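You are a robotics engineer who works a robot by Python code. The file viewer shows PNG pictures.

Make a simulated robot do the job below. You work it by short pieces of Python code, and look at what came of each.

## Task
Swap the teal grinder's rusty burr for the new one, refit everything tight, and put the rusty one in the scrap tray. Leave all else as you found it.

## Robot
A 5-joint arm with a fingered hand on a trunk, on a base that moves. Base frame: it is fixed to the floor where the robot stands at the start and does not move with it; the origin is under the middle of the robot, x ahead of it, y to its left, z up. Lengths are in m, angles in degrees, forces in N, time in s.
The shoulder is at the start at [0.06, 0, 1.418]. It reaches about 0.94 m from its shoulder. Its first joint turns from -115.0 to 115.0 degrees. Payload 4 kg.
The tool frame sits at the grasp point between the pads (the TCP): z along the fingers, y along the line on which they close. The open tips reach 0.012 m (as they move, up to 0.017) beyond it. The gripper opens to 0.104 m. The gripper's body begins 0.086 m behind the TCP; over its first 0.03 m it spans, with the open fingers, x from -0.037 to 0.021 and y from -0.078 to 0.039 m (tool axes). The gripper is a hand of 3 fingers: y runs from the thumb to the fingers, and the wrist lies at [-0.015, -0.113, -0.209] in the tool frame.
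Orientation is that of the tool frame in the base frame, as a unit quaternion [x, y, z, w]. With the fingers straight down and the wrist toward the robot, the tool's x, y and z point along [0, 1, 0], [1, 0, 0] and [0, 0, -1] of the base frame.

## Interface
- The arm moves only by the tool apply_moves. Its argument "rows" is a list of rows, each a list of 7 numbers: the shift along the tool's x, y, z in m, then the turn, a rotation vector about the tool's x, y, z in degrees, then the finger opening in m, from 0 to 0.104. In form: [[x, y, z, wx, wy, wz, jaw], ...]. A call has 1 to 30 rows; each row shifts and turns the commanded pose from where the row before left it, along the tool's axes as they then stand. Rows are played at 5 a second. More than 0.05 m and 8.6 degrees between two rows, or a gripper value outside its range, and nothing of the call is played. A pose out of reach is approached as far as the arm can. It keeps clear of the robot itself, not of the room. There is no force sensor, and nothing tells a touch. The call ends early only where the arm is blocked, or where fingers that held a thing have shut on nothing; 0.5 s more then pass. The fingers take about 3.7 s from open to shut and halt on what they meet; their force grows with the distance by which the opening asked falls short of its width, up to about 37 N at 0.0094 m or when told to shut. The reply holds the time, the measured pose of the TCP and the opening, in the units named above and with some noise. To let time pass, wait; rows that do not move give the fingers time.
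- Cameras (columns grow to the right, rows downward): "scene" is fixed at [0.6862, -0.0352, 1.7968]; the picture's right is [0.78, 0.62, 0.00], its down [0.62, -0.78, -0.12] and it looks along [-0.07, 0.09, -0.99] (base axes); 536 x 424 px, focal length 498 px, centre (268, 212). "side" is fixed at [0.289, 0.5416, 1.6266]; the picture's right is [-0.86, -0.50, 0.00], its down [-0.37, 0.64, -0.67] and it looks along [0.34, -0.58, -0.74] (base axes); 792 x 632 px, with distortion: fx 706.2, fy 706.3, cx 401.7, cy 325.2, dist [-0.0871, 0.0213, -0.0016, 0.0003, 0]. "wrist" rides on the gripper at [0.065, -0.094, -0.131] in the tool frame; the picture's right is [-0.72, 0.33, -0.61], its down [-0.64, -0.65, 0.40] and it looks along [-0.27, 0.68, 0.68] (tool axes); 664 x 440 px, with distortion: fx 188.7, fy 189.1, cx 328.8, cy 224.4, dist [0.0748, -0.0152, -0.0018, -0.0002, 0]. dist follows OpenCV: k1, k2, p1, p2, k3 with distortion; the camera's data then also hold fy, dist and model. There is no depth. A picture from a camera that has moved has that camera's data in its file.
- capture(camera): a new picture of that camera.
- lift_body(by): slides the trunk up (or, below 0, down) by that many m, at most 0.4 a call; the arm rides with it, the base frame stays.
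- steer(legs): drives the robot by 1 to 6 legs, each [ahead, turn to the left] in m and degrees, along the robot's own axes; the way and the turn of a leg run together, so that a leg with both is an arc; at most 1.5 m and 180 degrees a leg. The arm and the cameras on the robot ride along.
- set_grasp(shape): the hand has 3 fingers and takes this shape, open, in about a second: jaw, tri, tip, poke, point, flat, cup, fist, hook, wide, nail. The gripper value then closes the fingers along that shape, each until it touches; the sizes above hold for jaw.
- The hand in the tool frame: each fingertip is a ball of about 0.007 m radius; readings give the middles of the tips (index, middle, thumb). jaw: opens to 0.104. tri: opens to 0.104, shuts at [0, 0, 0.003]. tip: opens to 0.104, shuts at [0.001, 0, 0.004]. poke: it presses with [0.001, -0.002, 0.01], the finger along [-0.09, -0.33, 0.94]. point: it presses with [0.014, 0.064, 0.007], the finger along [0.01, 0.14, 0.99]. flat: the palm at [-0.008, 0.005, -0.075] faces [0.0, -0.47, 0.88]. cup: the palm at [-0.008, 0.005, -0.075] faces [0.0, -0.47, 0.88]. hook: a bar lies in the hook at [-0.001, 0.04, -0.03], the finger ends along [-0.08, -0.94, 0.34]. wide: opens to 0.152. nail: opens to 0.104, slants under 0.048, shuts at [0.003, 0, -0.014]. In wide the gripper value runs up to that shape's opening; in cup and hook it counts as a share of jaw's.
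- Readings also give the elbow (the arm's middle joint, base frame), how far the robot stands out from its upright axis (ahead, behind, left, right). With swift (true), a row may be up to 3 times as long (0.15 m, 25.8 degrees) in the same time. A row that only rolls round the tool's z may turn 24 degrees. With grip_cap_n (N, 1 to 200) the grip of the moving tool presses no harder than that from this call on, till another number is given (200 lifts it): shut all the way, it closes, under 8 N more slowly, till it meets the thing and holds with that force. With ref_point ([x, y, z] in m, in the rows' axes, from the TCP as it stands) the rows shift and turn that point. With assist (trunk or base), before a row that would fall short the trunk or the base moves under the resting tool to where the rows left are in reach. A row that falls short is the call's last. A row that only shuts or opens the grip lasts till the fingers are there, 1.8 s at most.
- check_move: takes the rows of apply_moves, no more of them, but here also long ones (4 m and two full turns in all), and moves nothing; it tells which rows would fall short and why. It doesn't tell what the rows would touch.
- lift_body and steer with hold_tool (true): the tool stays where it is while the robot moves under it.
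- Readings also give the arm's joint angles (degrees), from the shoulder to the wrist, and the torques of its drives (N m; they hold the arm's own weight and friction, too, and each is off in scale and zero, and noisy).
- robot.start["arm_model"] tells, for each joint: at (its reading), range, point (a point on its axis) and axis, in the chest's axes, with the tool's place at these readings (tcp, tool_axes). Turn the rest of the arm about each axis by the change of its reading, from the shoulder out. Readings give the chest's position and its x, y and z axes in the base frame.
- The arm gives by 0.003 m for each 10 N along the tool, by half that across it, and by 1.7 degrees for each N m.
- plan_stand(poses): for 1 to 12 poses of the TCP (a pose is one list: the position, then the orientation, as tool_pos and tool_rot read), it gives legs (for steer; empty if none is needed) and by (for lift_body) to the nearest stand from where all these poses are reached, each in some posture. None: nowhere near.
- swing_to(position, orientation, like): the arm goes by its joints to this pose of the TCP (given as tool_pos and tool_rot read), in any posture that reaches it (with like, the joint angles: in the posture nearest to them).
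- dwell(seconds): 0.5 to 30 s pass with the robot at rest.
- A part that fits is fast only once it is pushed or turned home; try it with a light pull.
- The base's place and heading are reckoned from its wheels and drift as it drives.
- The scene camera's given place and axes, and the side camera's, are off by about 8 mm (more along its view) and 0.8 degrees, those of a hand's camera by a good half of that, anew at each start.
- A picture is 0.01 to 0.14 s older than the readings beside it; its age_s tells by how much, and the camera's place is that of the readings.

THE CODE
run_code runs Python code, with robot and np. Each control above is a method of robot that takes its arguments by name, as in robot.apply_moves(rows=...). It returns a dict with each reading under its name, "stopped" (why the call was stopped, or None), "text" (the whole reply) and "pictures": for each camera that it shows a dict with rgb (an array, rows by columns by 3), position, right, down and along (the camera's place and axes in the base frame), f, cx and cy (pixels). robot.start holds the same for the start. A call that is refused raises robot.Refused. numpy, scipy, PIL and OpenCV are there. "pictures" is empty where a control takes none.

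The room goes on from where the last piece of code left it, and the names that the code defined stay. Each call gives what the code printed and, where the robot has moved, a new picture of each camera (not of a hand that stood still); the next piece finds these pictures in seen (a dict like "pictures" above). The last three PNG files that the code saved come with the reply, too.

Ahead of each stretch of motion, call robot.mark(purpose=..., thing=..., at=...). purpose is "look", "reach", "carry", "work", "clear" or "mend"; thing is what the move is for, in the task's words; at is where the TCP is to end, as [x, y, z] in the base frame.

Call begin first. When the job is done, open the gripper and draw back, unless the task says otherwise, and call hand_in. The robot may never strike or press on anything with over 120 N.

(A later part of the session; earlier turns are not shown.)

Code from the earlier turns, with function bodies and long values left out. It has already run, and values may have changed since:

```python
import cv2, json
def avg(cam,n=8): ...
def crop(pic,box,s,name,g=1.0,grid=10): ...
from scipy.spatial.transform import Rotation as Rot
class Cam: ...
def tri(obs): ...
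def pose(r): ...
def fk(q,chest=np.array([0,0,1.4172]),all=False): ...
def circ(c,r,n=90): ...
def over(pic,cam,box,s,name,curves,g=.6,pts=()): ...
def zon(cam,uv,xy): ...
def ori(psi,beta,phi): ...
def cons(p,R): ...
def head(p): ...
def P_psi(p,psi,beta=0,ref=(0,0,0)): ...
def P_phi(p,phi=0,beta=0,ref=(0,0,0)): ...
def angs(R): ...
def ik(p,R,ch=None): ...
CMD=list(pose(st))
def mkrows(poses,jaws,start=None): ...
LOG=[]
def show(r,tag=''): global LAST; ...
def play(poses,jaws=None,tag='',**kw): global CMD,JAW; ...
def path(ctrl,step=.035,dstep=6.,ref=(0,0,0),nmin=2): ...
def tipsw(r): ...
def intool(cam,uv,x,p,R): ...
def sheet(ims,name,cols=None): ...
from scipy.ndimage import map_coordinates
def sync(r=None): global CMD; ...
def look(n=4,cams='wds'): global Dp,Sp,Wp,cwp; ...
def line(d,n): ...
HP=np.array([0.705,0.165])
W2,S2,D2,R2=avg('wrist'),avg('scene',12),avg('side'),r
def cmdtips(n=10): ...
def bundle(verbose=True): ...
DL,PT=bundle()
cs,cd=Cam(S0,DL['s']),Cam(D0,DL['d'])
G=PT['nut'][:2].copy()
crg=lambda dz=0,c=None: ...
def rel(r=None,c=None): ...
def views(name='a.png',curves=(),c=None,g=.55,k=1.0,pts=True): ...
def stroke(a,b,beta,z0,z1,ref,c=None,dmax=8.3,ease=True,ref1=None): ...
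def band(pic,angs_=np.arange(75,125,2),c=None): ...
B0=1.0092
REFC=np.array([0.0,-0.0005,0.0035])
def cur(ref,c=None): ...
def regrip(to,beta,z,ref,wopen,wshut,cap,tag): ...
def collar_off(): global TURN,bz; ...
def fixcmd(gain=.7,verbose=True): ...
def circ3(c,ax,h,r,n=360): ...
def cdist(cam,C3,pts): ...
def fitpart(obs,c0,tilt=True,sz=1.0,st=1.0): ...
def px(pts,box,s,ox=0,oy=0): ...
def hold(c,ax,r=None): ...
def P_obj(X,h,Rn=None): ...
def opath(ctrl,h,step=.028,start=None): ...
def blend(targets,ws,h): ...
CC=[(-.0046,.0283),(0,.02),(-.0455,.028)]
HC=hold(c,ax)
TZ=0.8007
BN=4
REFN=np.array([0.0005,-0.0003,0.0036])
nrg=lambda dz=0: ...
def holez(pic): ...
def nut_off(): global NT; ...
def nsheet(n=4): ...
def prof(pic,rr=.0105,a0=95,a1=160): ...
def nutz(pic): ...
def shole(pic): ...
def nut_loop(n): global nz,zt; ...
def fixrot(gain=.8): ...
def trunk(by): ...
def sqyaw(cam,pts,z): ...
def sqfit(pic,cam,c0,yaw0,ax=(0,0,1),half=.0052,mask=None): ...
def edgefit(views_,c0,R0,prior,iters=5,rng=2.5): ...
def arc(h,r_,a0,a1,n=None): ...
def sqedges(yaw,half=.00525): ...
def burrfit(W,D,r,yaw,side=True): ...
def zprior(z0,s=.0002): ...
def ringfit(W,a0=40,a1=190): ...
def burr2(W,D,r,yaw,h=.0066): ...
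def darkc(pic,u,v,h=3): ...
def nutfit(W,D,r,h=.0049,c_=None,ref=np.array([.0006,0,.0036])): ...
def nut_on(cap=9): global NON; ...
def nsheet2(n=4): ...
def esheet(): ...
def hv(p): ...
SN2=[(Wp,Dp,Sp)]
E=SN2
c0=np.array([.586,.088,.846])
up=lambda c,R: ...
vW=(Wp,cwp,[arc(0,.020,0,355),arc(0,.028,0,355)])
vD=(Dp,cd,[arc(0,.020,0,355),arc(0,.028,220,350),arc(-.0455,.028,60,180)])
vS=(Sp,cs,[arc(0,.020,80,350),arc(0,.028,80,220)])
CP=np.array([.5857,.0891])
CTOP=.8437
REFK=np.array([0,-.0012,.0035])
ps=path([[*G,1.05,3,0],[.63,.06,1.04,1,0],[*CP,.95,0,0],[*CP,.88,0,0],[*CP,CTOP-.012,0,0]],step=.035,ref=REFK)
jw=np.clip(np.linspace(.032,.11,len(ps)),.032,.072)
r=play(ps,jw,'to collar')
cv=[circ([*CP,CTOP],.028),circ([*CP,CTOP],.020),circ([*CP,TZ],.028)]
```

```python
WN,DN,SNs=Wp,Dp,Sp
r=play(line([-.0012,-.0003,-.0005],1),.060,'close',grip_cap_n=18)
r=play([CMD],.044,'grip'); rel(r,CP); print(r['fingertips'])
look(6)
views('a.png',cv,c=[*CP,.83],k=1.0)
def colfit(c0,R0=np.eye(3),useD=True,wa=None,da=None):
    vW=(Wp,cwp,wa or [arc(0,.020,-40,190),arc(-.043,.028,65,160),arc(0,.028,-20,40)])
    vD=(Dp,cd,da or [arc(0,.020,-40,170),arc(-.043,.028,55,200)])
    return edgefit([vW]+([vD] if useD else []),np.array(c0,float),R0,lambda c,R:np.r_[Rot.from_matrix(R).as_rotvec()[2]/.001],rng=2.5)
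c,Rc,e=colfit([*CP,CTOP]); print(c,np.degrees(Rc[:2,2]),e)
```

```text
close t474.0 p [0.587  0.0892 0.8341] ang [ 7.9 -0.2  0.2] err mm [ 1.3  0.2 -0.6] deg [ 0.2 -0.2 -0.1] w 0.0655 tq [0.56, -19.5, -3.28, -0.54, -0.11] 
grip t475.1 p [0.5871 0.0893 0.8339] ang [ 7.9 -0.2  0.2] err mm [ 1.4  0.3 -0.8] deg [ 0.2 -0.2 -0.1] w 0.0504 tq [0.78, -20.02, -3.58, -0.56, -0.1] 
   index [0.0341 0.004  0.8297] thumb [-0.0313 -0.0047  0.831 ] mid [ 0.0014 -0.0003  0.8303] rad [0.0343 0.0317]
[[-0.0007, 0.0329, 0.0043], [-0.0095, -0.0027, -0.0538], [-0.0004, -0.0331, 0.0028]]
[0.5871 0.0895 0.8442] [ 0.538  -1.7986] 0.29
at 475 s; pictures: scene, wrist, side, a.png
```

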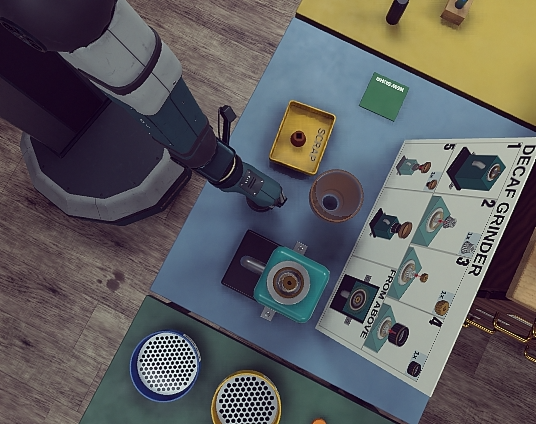

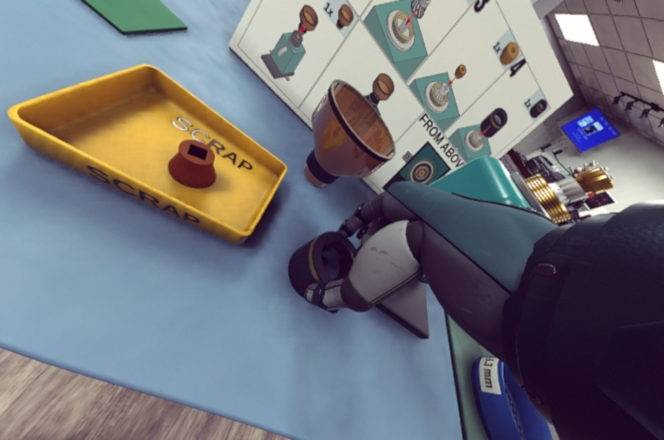

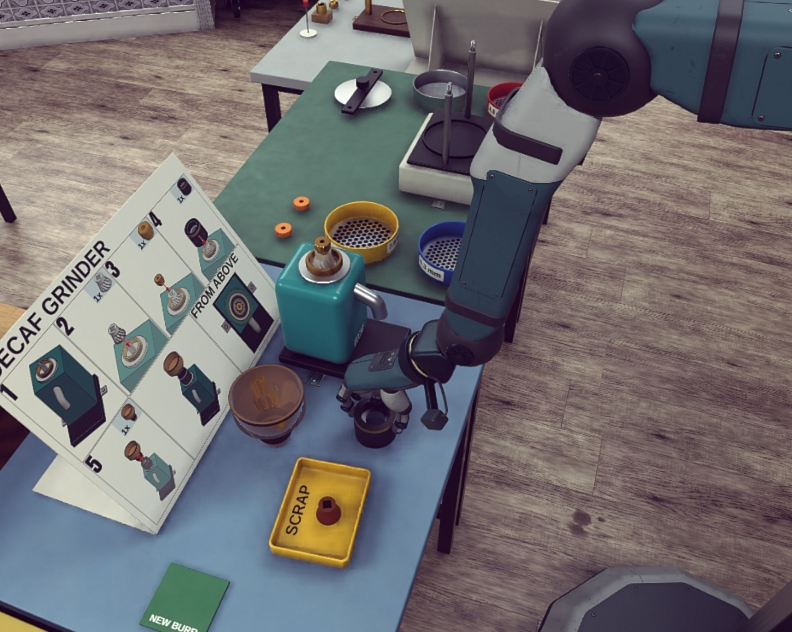

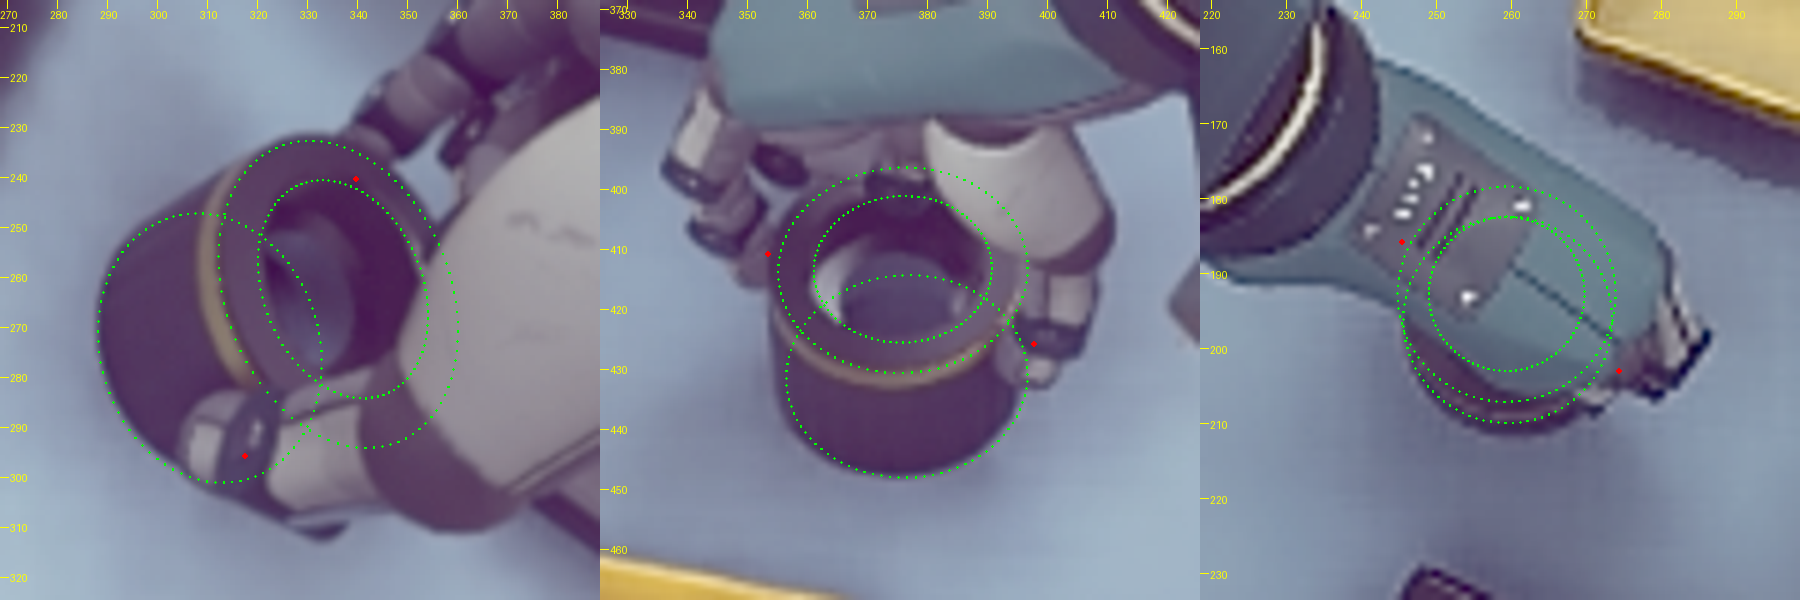

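```python
WK0=Wp
HK=hold([.5874,.0893,CTOP],[0,0,1]); print(HK)
fixcmd(); fixrot()
robot.mark(purpose="carry",thing="grinder's collar",at=[float(G[0]),float(G[1]),1.008])
ps=opath([[.5874,.0893,.92],[.60,.08,1.07],[.69,.015,1.085],[*G,1.080],[*G,1.060]],HK,step=.033)
print(np.round([p[0]+p[1]@HK['c'] for p in ps],3))
r=play(ps,tag='carry collar'); rel(r); print(r['fingertips'])
look(8)
p,R=pose(r); ck=p+R@HK['c']; ak=R@HK['a']; print(ck,ak)
kc=lambda c,a:[circ3(c,a,0,.028,90),circ3(c,a,0,.020,90),circ3(c,a,-.043,.028,90)]
views('a.png',kc(ck,ak)+[circ([*G,.979],.0248)],c=[*G,1.025],k=1.1)
c,Rc,e=colfit(ck); print(c,np.degrees(Rc[:2,2]),e)
```

```text
{'c': array([-0.    ,  0.0003, -0.0098]), 'a': array([ 0.0026,  0.003 , -1.    ])}
   cmd drift mm [0.5 1.1 0.3]
[[ 0.587  0.09   0.855]
 [ 0.587  0.089  0.875]
 [ 0.588  0.089  0.905]
 [ 0.59   0.088  0.936]
 [ 0.591  0.086  0.966]
 [ 0.594  0.085  0.996]
 [ 0.599  0.081  1.026]
 [ 0.61   0.073  1.053]
 [ 0.629  0.059  1.072]
 [ 0.653  0.042  1.079]
 [ 0.677  0.024  1.082]
 [ 0.701  0.006  1.083]
 [ 0.719 -0.007  1.079]
 [ 0.727 -0.012  1.068]
 [ 0.728 -0.013  1.06 ]]
carry collar t478.5 p [ 0.7289 -0.0125  1.0497] ang [-2.8 -0.3  0.2] err mm [ 1.6  0.5 -0.5] deg [ 0.  -0.1 -0.1] w 0.05 tq [0.58, -22.57, -6.66, -0.84, -0.13] 
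   index [ 0.0341 -0.0017  1.0456] thumb [-0.0318  0.0018  1.0467] mid [0.0012 0.     1.0461] rad [0.0342 0.0318]
[[-0.0007, 0.0329, 0.0043], [-0.0093, -0.0018, -0.0576], [-0.0004, -0.0331, 0.0028]]
[ 0.7292 -0.0126  1.0595] [-0.0026 -0.0002  1.    ]
[ 0.7276 -0.0154  1.0578] [-0.6585 -3.0936] 0.42
at 479 s; pictures: scene, wrist, side, a.png
```

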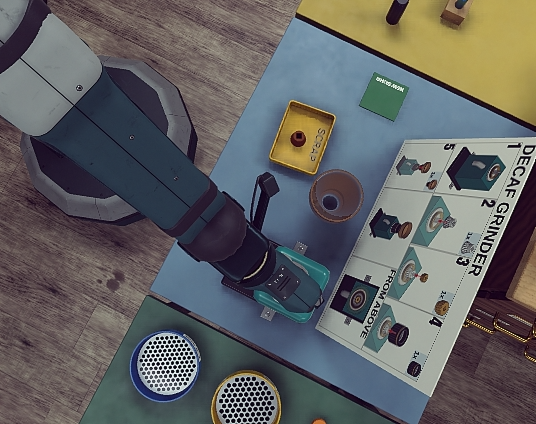

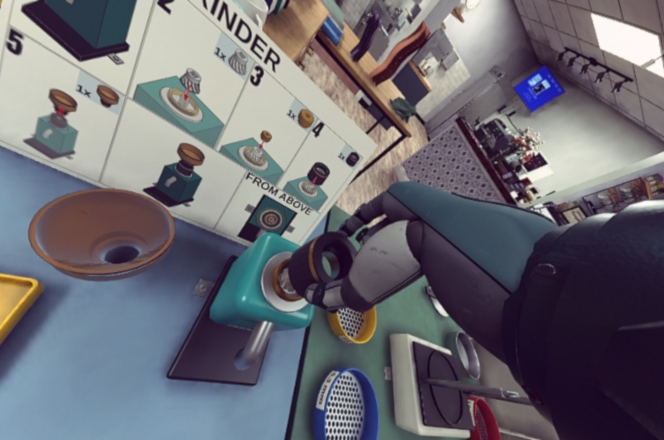

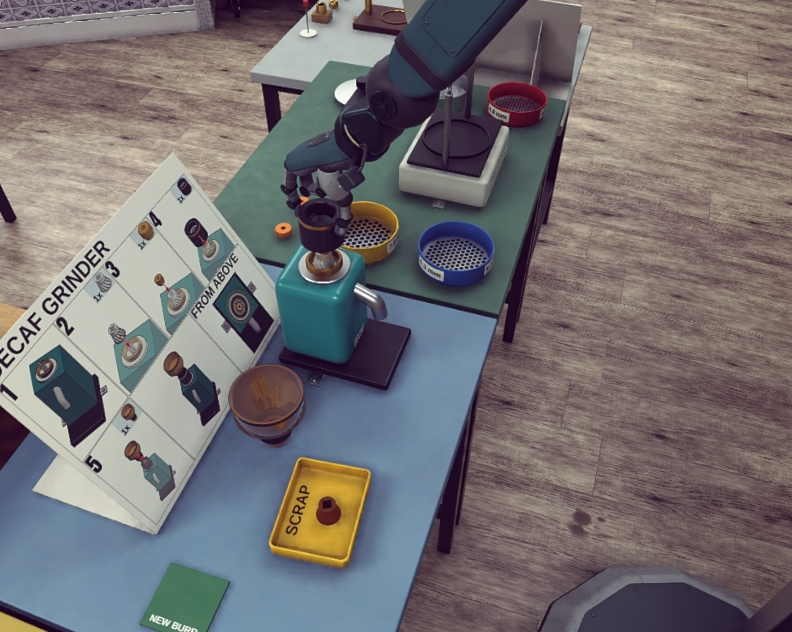

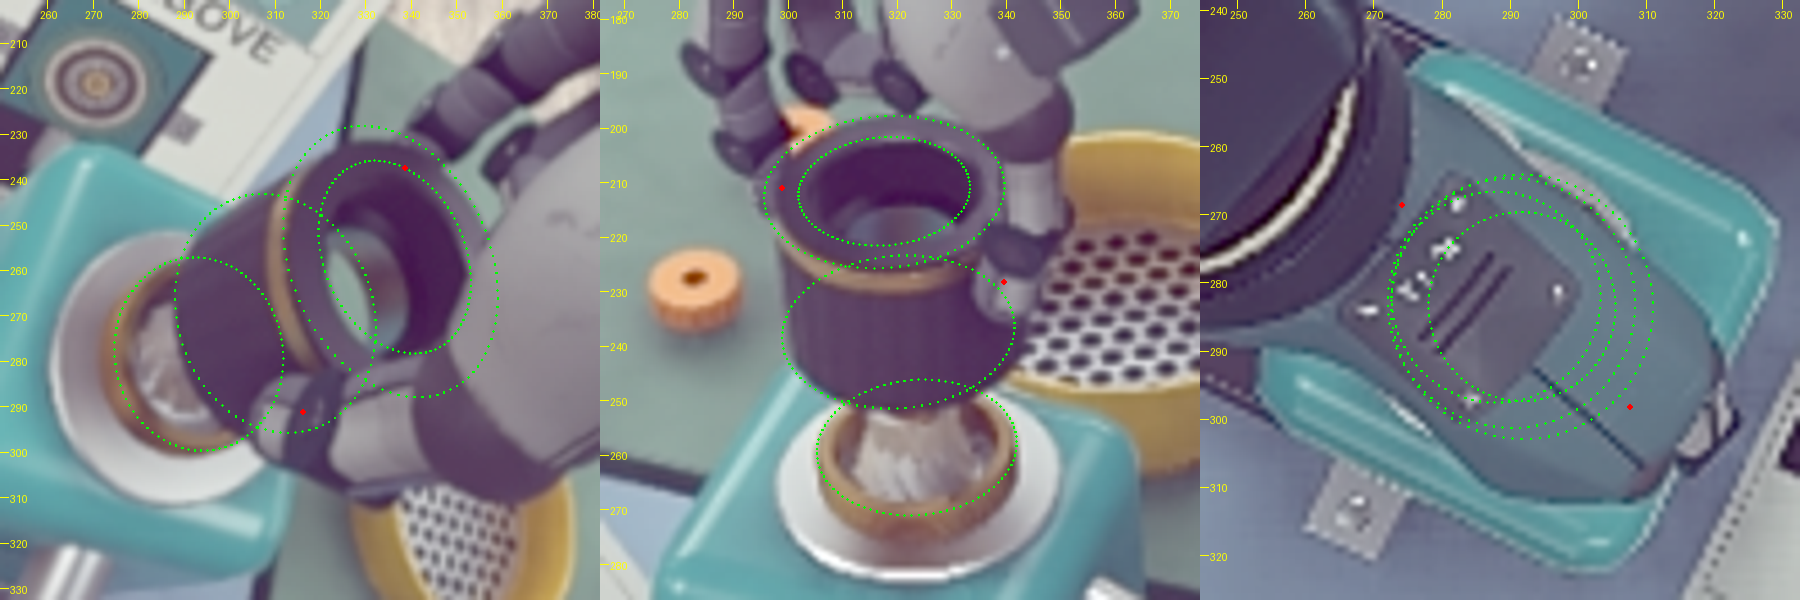

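```python
sheet([crop(WK0,(275,220,375,320),8,None,.5),crop(Wp,(275,220,375,320),8,None,.5)],'k.png',2)
fz=lambda z:(lambda c,R:np.r_[up(c,R),(c[2]-z)/1e-6])
print('ring wrist',edgefit([(Wp,cwp,[arc(0,.036,50,190)])],np.array([*G,.968]),np.eye(3),fz(.968))[::2])
print('ring wrist',edgefit([(Wp,cwp,[arc(0,.0248,70,190)])],np.array([*G,.970]),np.eye(3),fz(.970))[::2])
print('ring side',edgefit([(Dp,cd,[arc(0,.0248,60,200)])],np.array([*G,.970]),np.eye(3),fz(.970))[::2])
WA=[arc(0,.020,-70,170),arc(-.043,.028,65,160),arc(0,.028,-50,-15),arc(0,.028,10,40)]
DA=[arc(0,.020,0,355),arc(-.043,.028,55,200),arc(0,.028,290,350)]
c,Rc,e=colfit(ck-[.001,0,0],wa=WA,da=DA); print(c,np.degrees(Rc[:2,2]),e,'bottom',c-.043*Rc[:,2])
c2,Rc2,e=colfit(ck-[.001,0,0],wa=WA,useD=False); print(c2,np.degrees(Rc2[:2,2]),e,'bottom',c2-.043*Rc2[:,2])
print(edgefit([(Wp,cwp,WA),(Dp,cd,DA)],ck-[.001,0,0],np.eye(3),up)[::2])
views('a.png',kc(c,Rc[:,2])+[circ([*G,.970],.0248)],c=[*G,1.025],k=1.1,pts=False)
print(cmdtips(6))
```

```text
ring wrist (array([ 0.7279, -0.0126,  0.968 ]), 0.18)
ring wrist (array([ 0.7274, -0.0129,  0.97  ]), 0.07)
ring side (array([ 0.7273, -0.0122,  0.97  ]), 0.14)
[ 0.7277 -0.0154  1.0578] [-0.712  -2.9848] 0.4 bottom [ 0.7282 -0.0131  1.0149]
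[ 0.7248 -0.0144  1.0616] [-0.6781 -2.2231] 0.29 bottom [ 0.7253 -0.0128  1.0186]
(array([ 0.7276, -0.0151,  1.0579]), 0.38)
[[ 0.7608 -0.0143  1.046 ]
 [ 0.7252 -0.022   1.108 ]
 [ 0.6948 -0.0113  1.0468]]
at 479 s; pictures: scene, wrist, side, k.png, a.png
```

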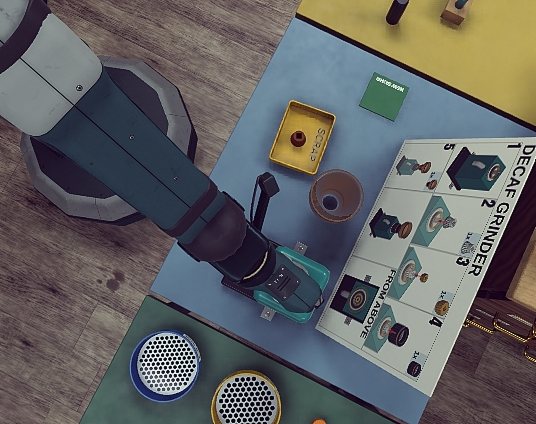

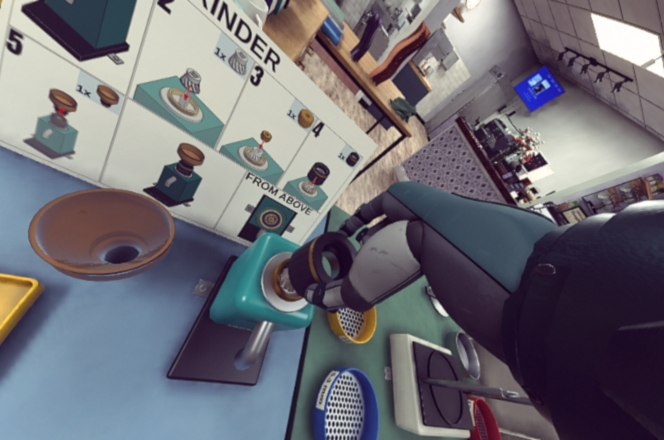

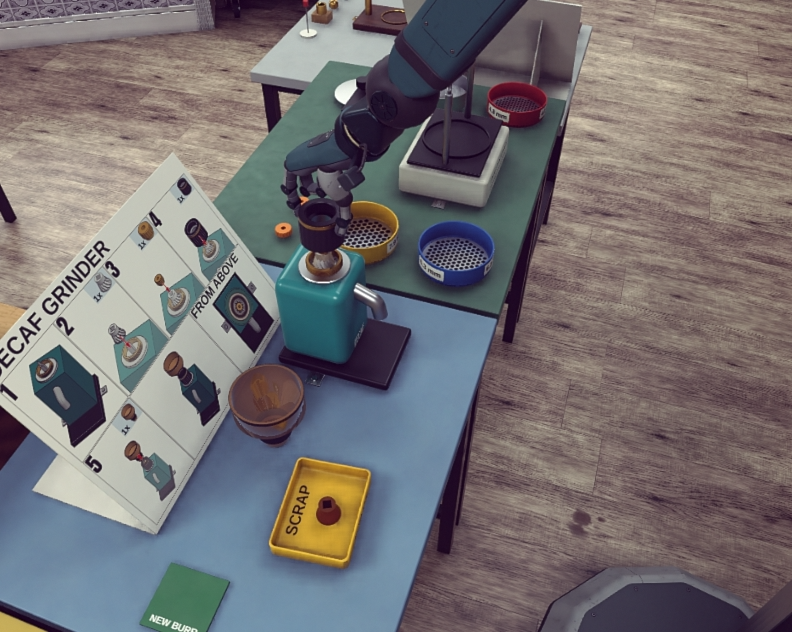

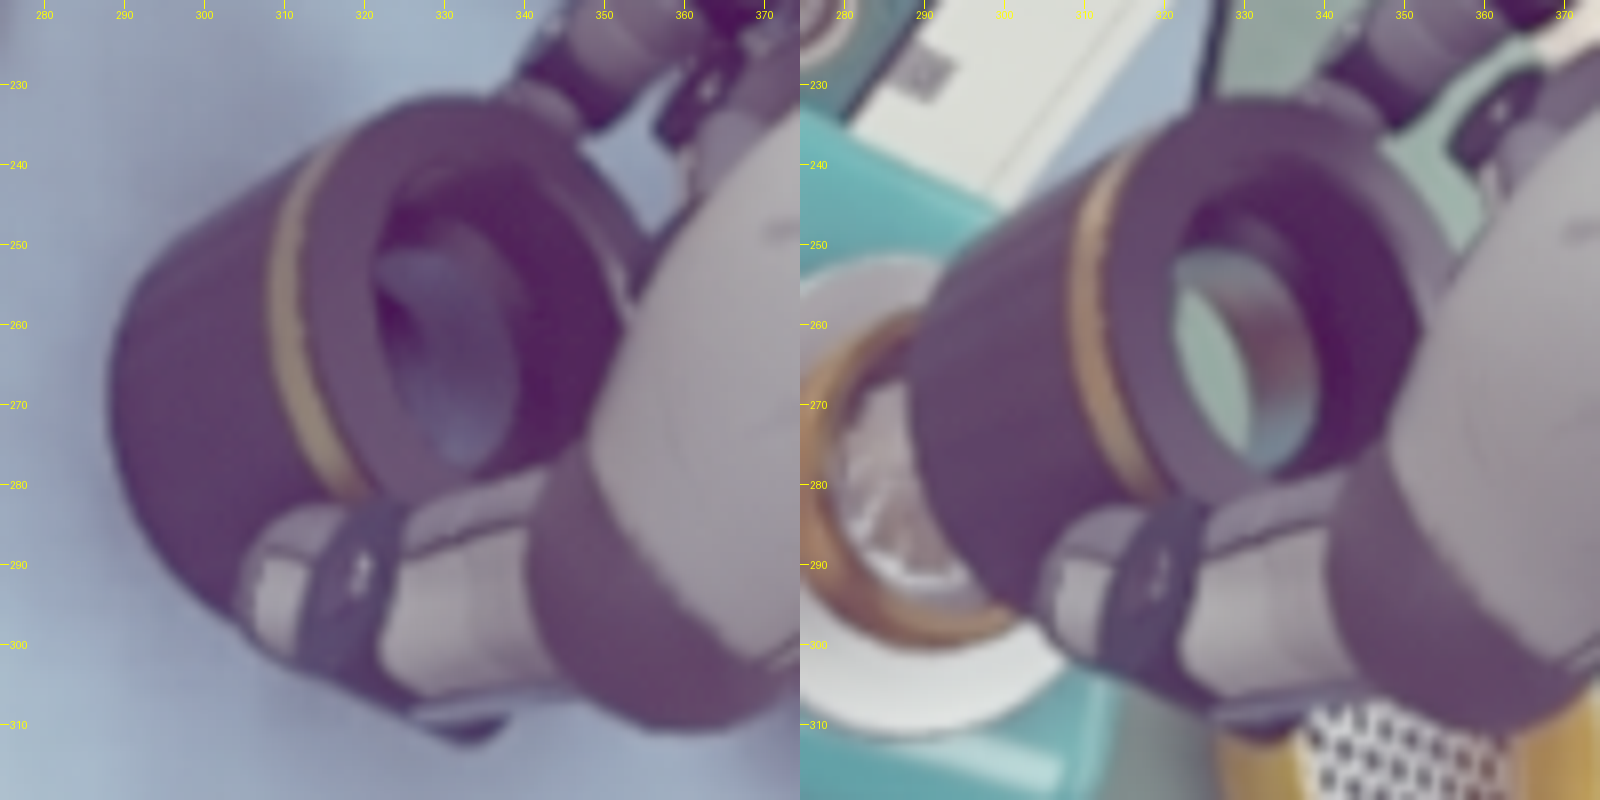

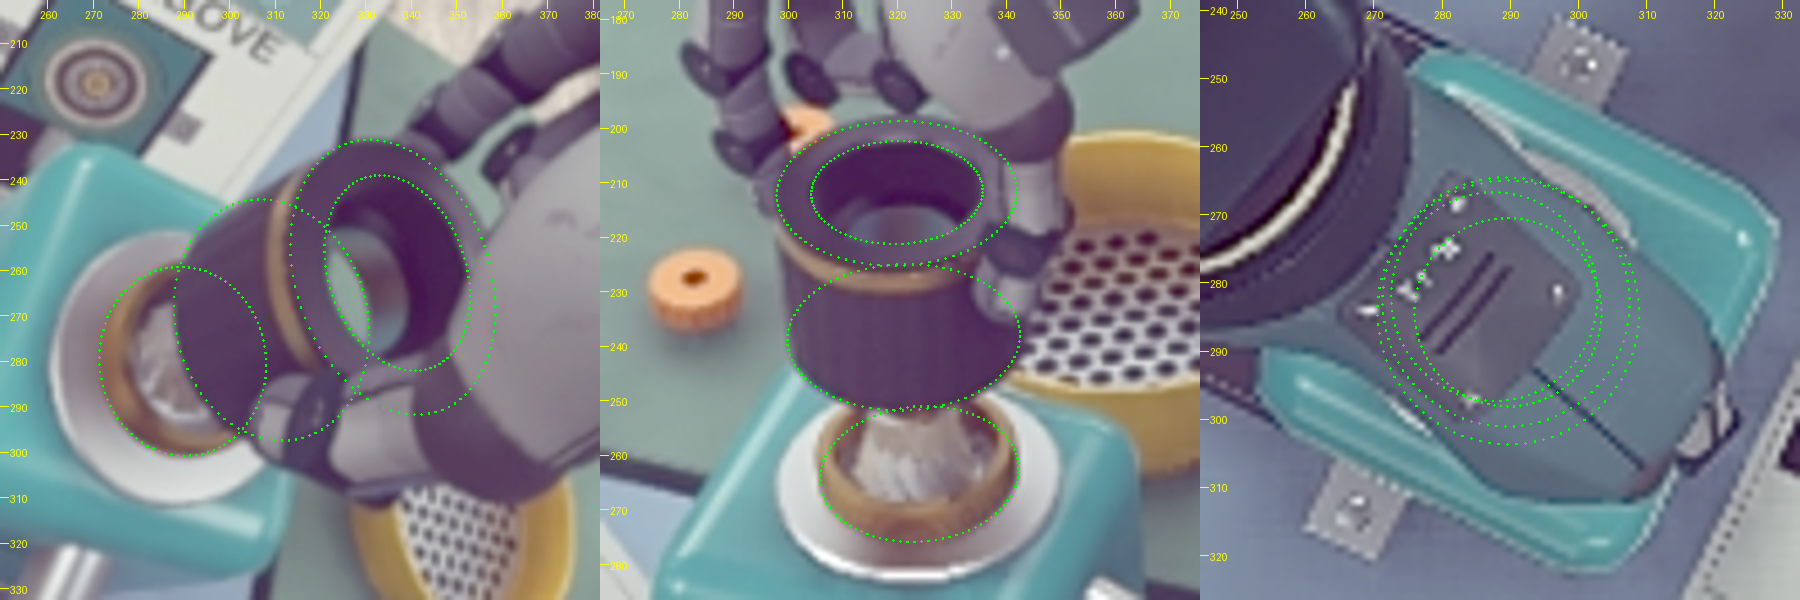

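```python
p0,R0=CMD
ps=[(p0+np.array([-.0003*w,.0008*w,-d]),R0) for w,d in ((.6,.006),(1,.016),(1,.025),(1,.031),(1,.034))]
r=play(ps,tag='lower collar'); rel(r)
look(8)
def colup(pW,pD,c0,wa=WA,da=DA):
    o=[]
    vs=[(pW,Cam(pW,DL['w']),wa)] if pW is not None else []
    return edgefit(vs+[(pD,cd,da)],np.array(c0,float),np.eye(3),up)[::2]
print(colup(Wp,Dp,[*G,1.025]))
def sil(pic,z):
    "sideways offset of the collar's outline in the side picture"
    v=np.r_[G,z]-cd.p; n=np.array([v[1],-v[0],0]); n/=np.linalg.norm(n); out=[]
    im=cv2.GaussianBlur(np.sqrt(pic['rgb'].astype(float)),(0,0),.6)
    for s in (-1,1):
        ds=np.linspace(.024,.032,81); uv=cd.proj(np.r_[G,z]+s*ds[:,None]*n)
        val=np.stack([map_coordinates(im[...,k],[uv[:,1],uv[:,0]],order=3,prefilter=False) for k in range(3)],-1)
        d=np.linalg.norm(np.gradient(val,axis=0),axis=1); w=np.clip(d-.7*d.max(),0,None); out.append(s*(w*ds).sum()/w.sum())
    return np.round(np.array(out)*1e3,1),np.round(np.mean(out)*1e3,2),n
for z in (.985,.99,.995): print(z,sil(Dp,z),sil(D2,z)[:2])
print('seated',edgefit([(D2,cd,DA)],np.array([*G,1.0138]),np.eye(3),fz(1.0138))[::2])
views('a.png',kc([*G,1.025],[0,0,1])+[circ([*G,.970],.0248)],c=[*G,1.0],k=.9,pts=False)
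sheet([crop(D2,(285,205,360,290),9,None,.55),crop(Dp,(285,205,360,290),9,None,.55)],'k.png',2)
print(band(Dp)-B0)
```

```text
lower collar t479.8 p [ 0.7261 -0.0106  1.0155] ang [-2.6 -0.3  0.2] err mm [-0.9  1.6 -0.7] deg [ 0.  -0.1  0. ] w 0.05 tq [0.83, -22.65, -6.85, -0.85, -0.1] 
   index [0.0313 0.0003 1.0114] thumb [-0.0346  0.0036  1.0125] mid [-0.0016  0.0019  1.0119] rad [0.0313 0.0348]
(array([ 0.7272, -0.0138,  1.0238]), 0.37)
0.985 (array([-28.2,  29.1]), np.float64(0.48), array([-0.7863, -0.6178,  0.    ])) (array([-29.1,  25. ]), np.float64(-2.04))
0.99 (array([-28.5,  29.8]), np.float64(0.64), array([-0.7863, -0.6178,  0.    ])) (array([-29.3,  25.2]), np.float64(-2.05))
0.995 (array([-28.6,  27. ]), np.float64(-0.79), array([-0.7863, -0.6178,  0.    ])) (array([-29.7,  26.8]), np.float64(-1.46))
seated (array([ 0.7281, -0.0129,  1.0138]), 0.39)
0.011647507260714729
at 480 s; pictures: scene, wrist, side, a.png, k.png
```

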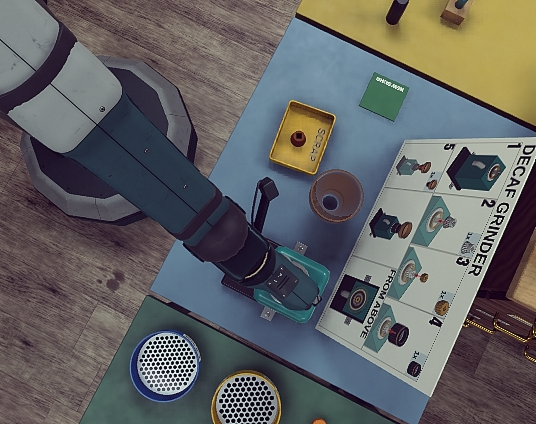

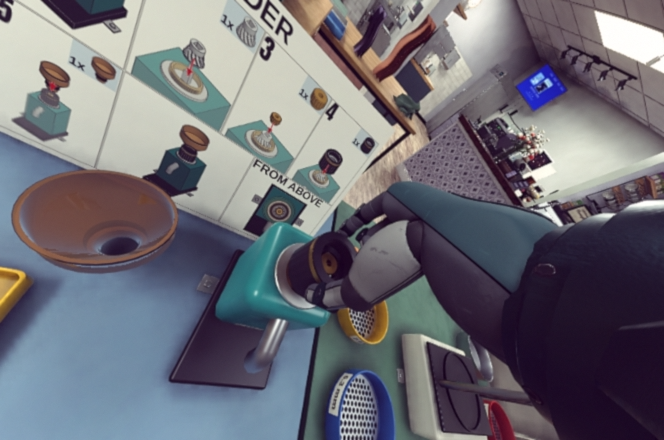

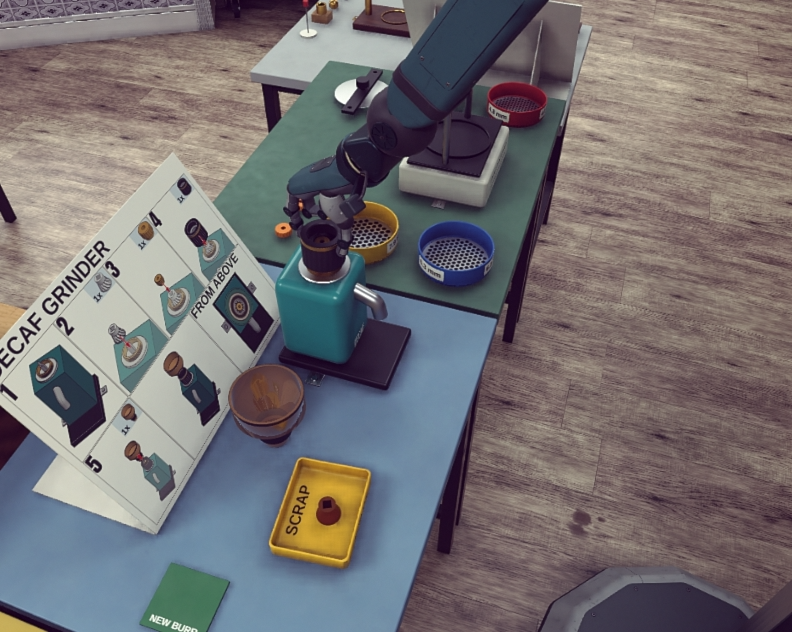

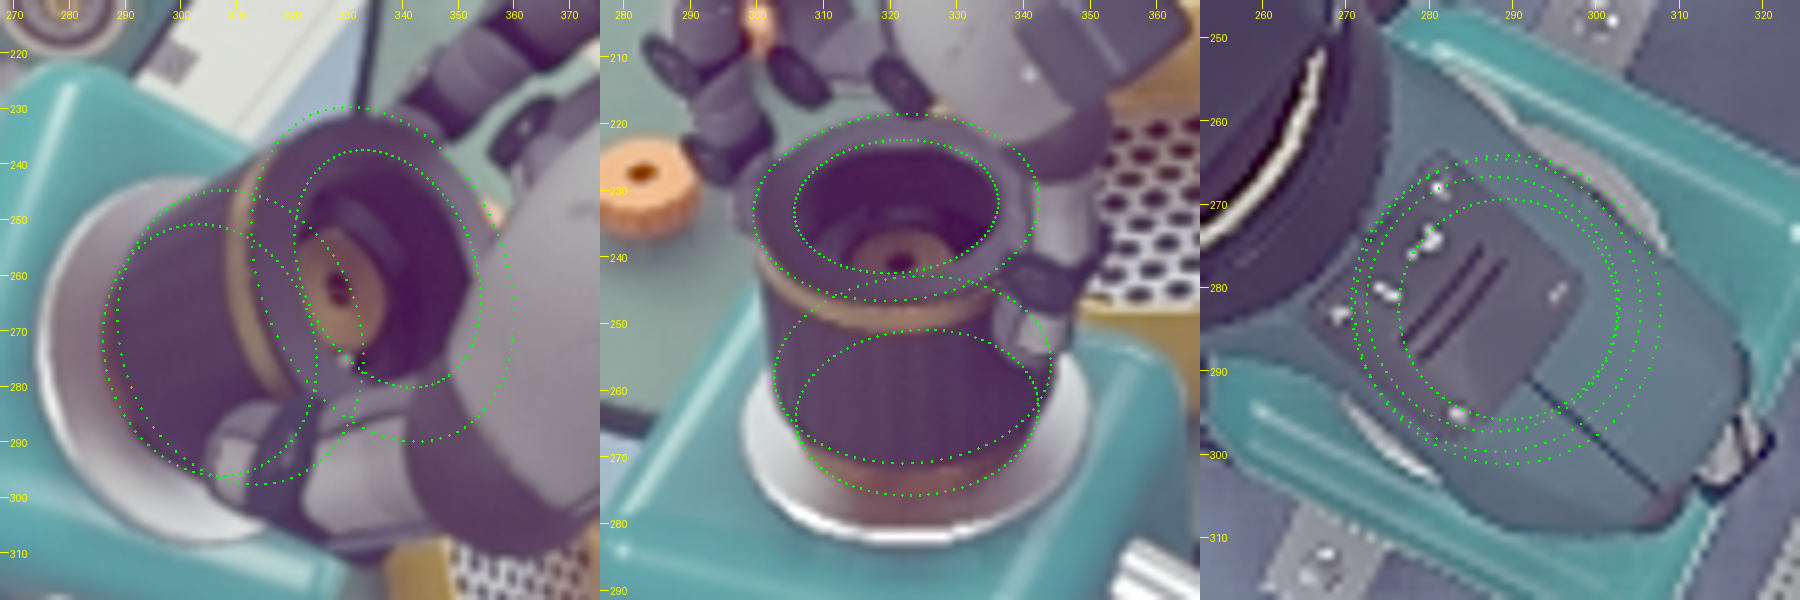

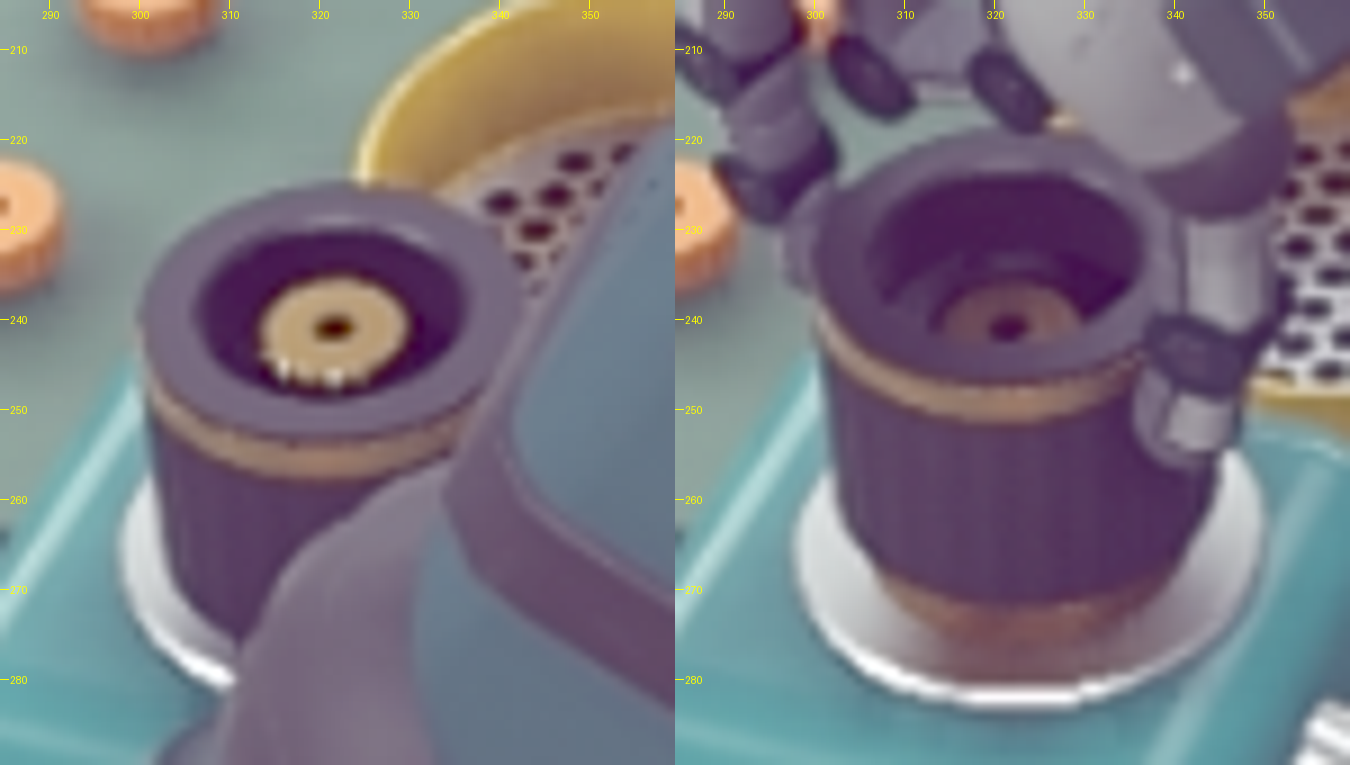

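```python
p0,R0=CMD
ps=[(p0+np.array([.0006*w,.0002*w,-d]),R0) for w,d in ((1,.002),(1,.0045),(1,.0065),(1,.0085))]
r=play(ps,tag='collar on'); rel(r)
look(8)
print(band(Dp)-B0, colup(Wp,Dp,[*G,1.018]))
for z in (.985,.99): print(z,sil(Dp,z))
views('a.png',kc([*G,1.018],[0,0,1])+[circ([*G,.970],.0248)],c=[*G,1.0],k=.9,pts=False)
sheet([crop(D2,(285,205,360,290),9,None,.55),crop(Dp,(285,205,360,290),9,None,.55)],'k.png',2)
```

```text
collar on t480.8 p [ 0.7267 -0.0109  1.0104] ang [-2.6 -0.2  0.2] err mm [-0.9  1.1  2.7] deg [0. 0. 0.] w 0.0501 tq [2.4, -20.76, -6.61, -0.69, -0.24] 
   index [ 0.0319 -0.      1.0062] thumb [-0.0339  0.0051  1.0075] mid [-0.001   0.0025  1.0069] rad [0.0319 0.0343]
0.0038754272272707446 (array([ 0.7277, -0.0127,  1.0175]), 0.45)
0.985 (array([-29.1,  31. ]), np.float64(0.98), array([-0.7863, -0.6178,  0.    ]))
0.99 (array([-29.3,  31.9]), np.float64(1.32), array([-0.7863, -0.6178,  0.    ]))
at 481 s; pictures: scene, wrist, side, a.png, k.png
```

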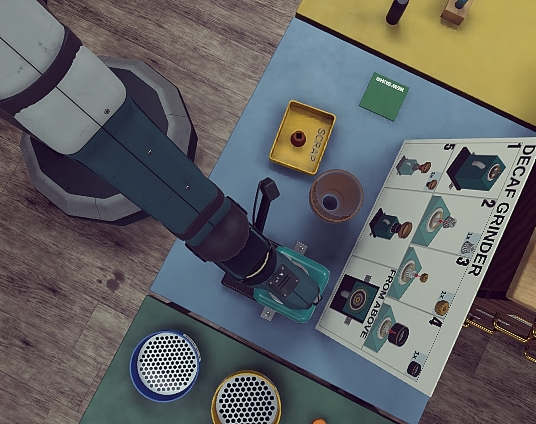

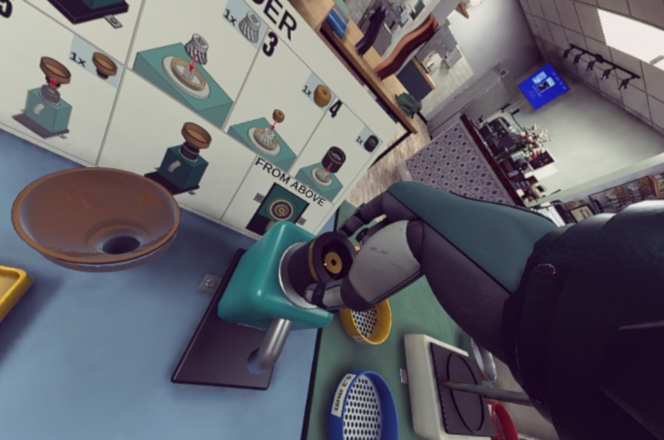

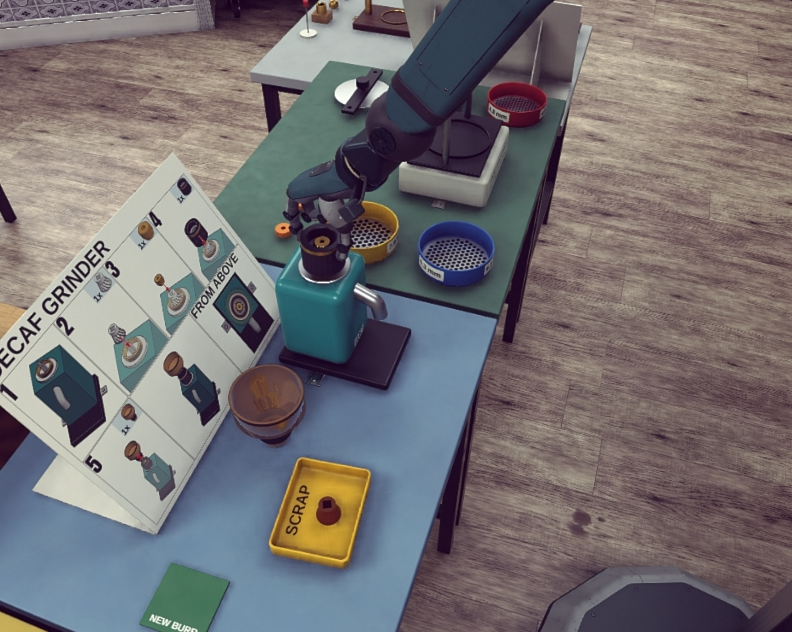

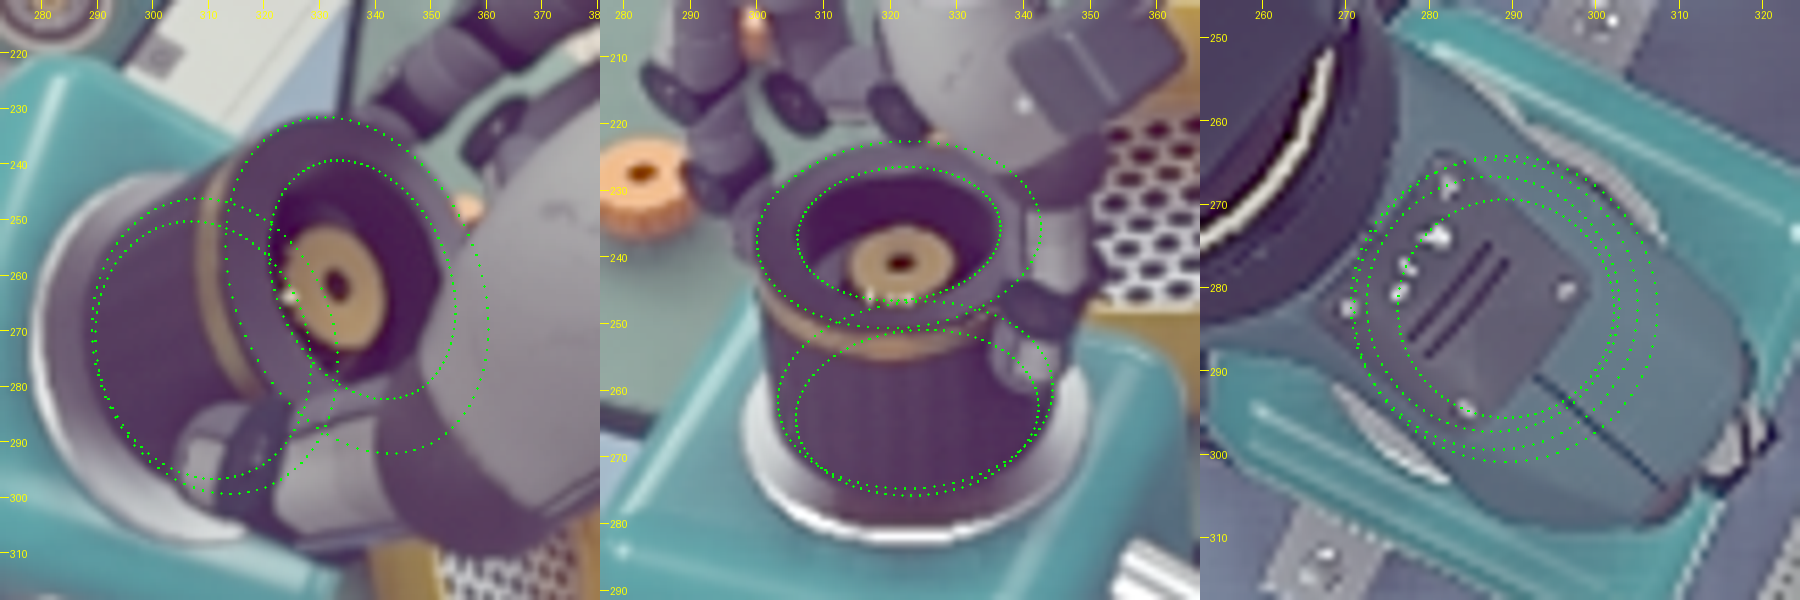

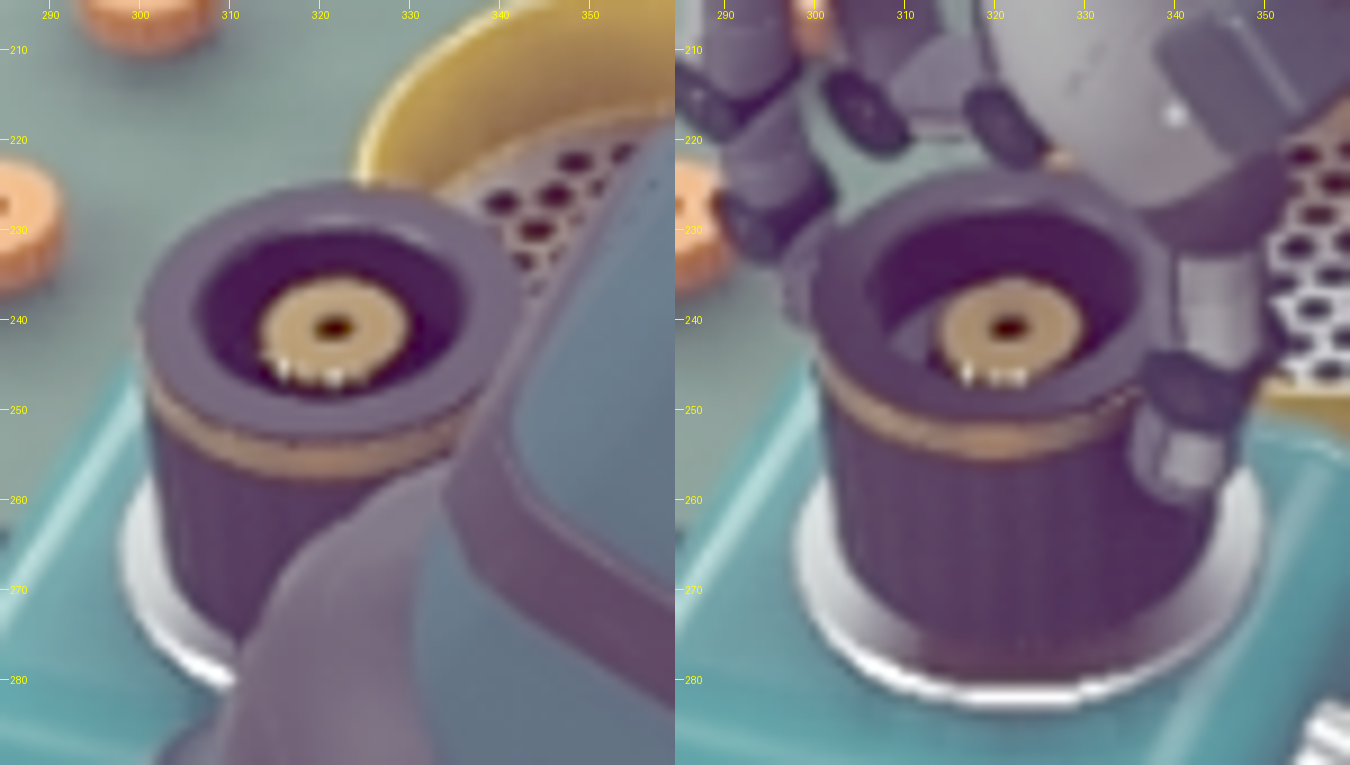

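```python
robot.mark(purpose="work",thing="grinder's collar",at=[float(G[0]),float(G[1]),1.006])
a,z0=cur(REFC); ref0=CMD[1].T@(np.r_[G,z0]-CMD[0]); print(a,z0,ref0,angs(CMD[1]))
r=play(stroke(a,-35,angs(CMD[1])[1],z0,z0-.0008,ref0,ref1=np.array([0,0,.0035])),tag='start collar'); rel(); CON=a+35
look(6); print('rise',round((band(Dp)-B0)*1e3,2))
views('a.png',kc([*G,1.018],[0,0,1]),c=[*G,1.0],k=.9,pts=False)
```

```text
-1.4148674725043235 1.0041985202500778 [-0.0011  0.      0.0035] [-2.6244 -0.1728  0.1505]
start collar t482.5 p [ 0.7284 -0.013   1.0086] ang [-35.9  -0.   28.1] err mm [1.8 1.4 2.1] deg [-0.   0.2  0.3] w 0.05 tq [4.27, -18.39, -3.77, -0.03, -0.24] 
   index [ 0.029  -0.0172  1.006 ] thumb [-0.0259  0.0222  1.007 ] mid [0.0016 0.0025 1.0065] rad [0.0338 0.0341]
rise 3.77
at 483 s; pictures: scene, wrist, side, a.png
```

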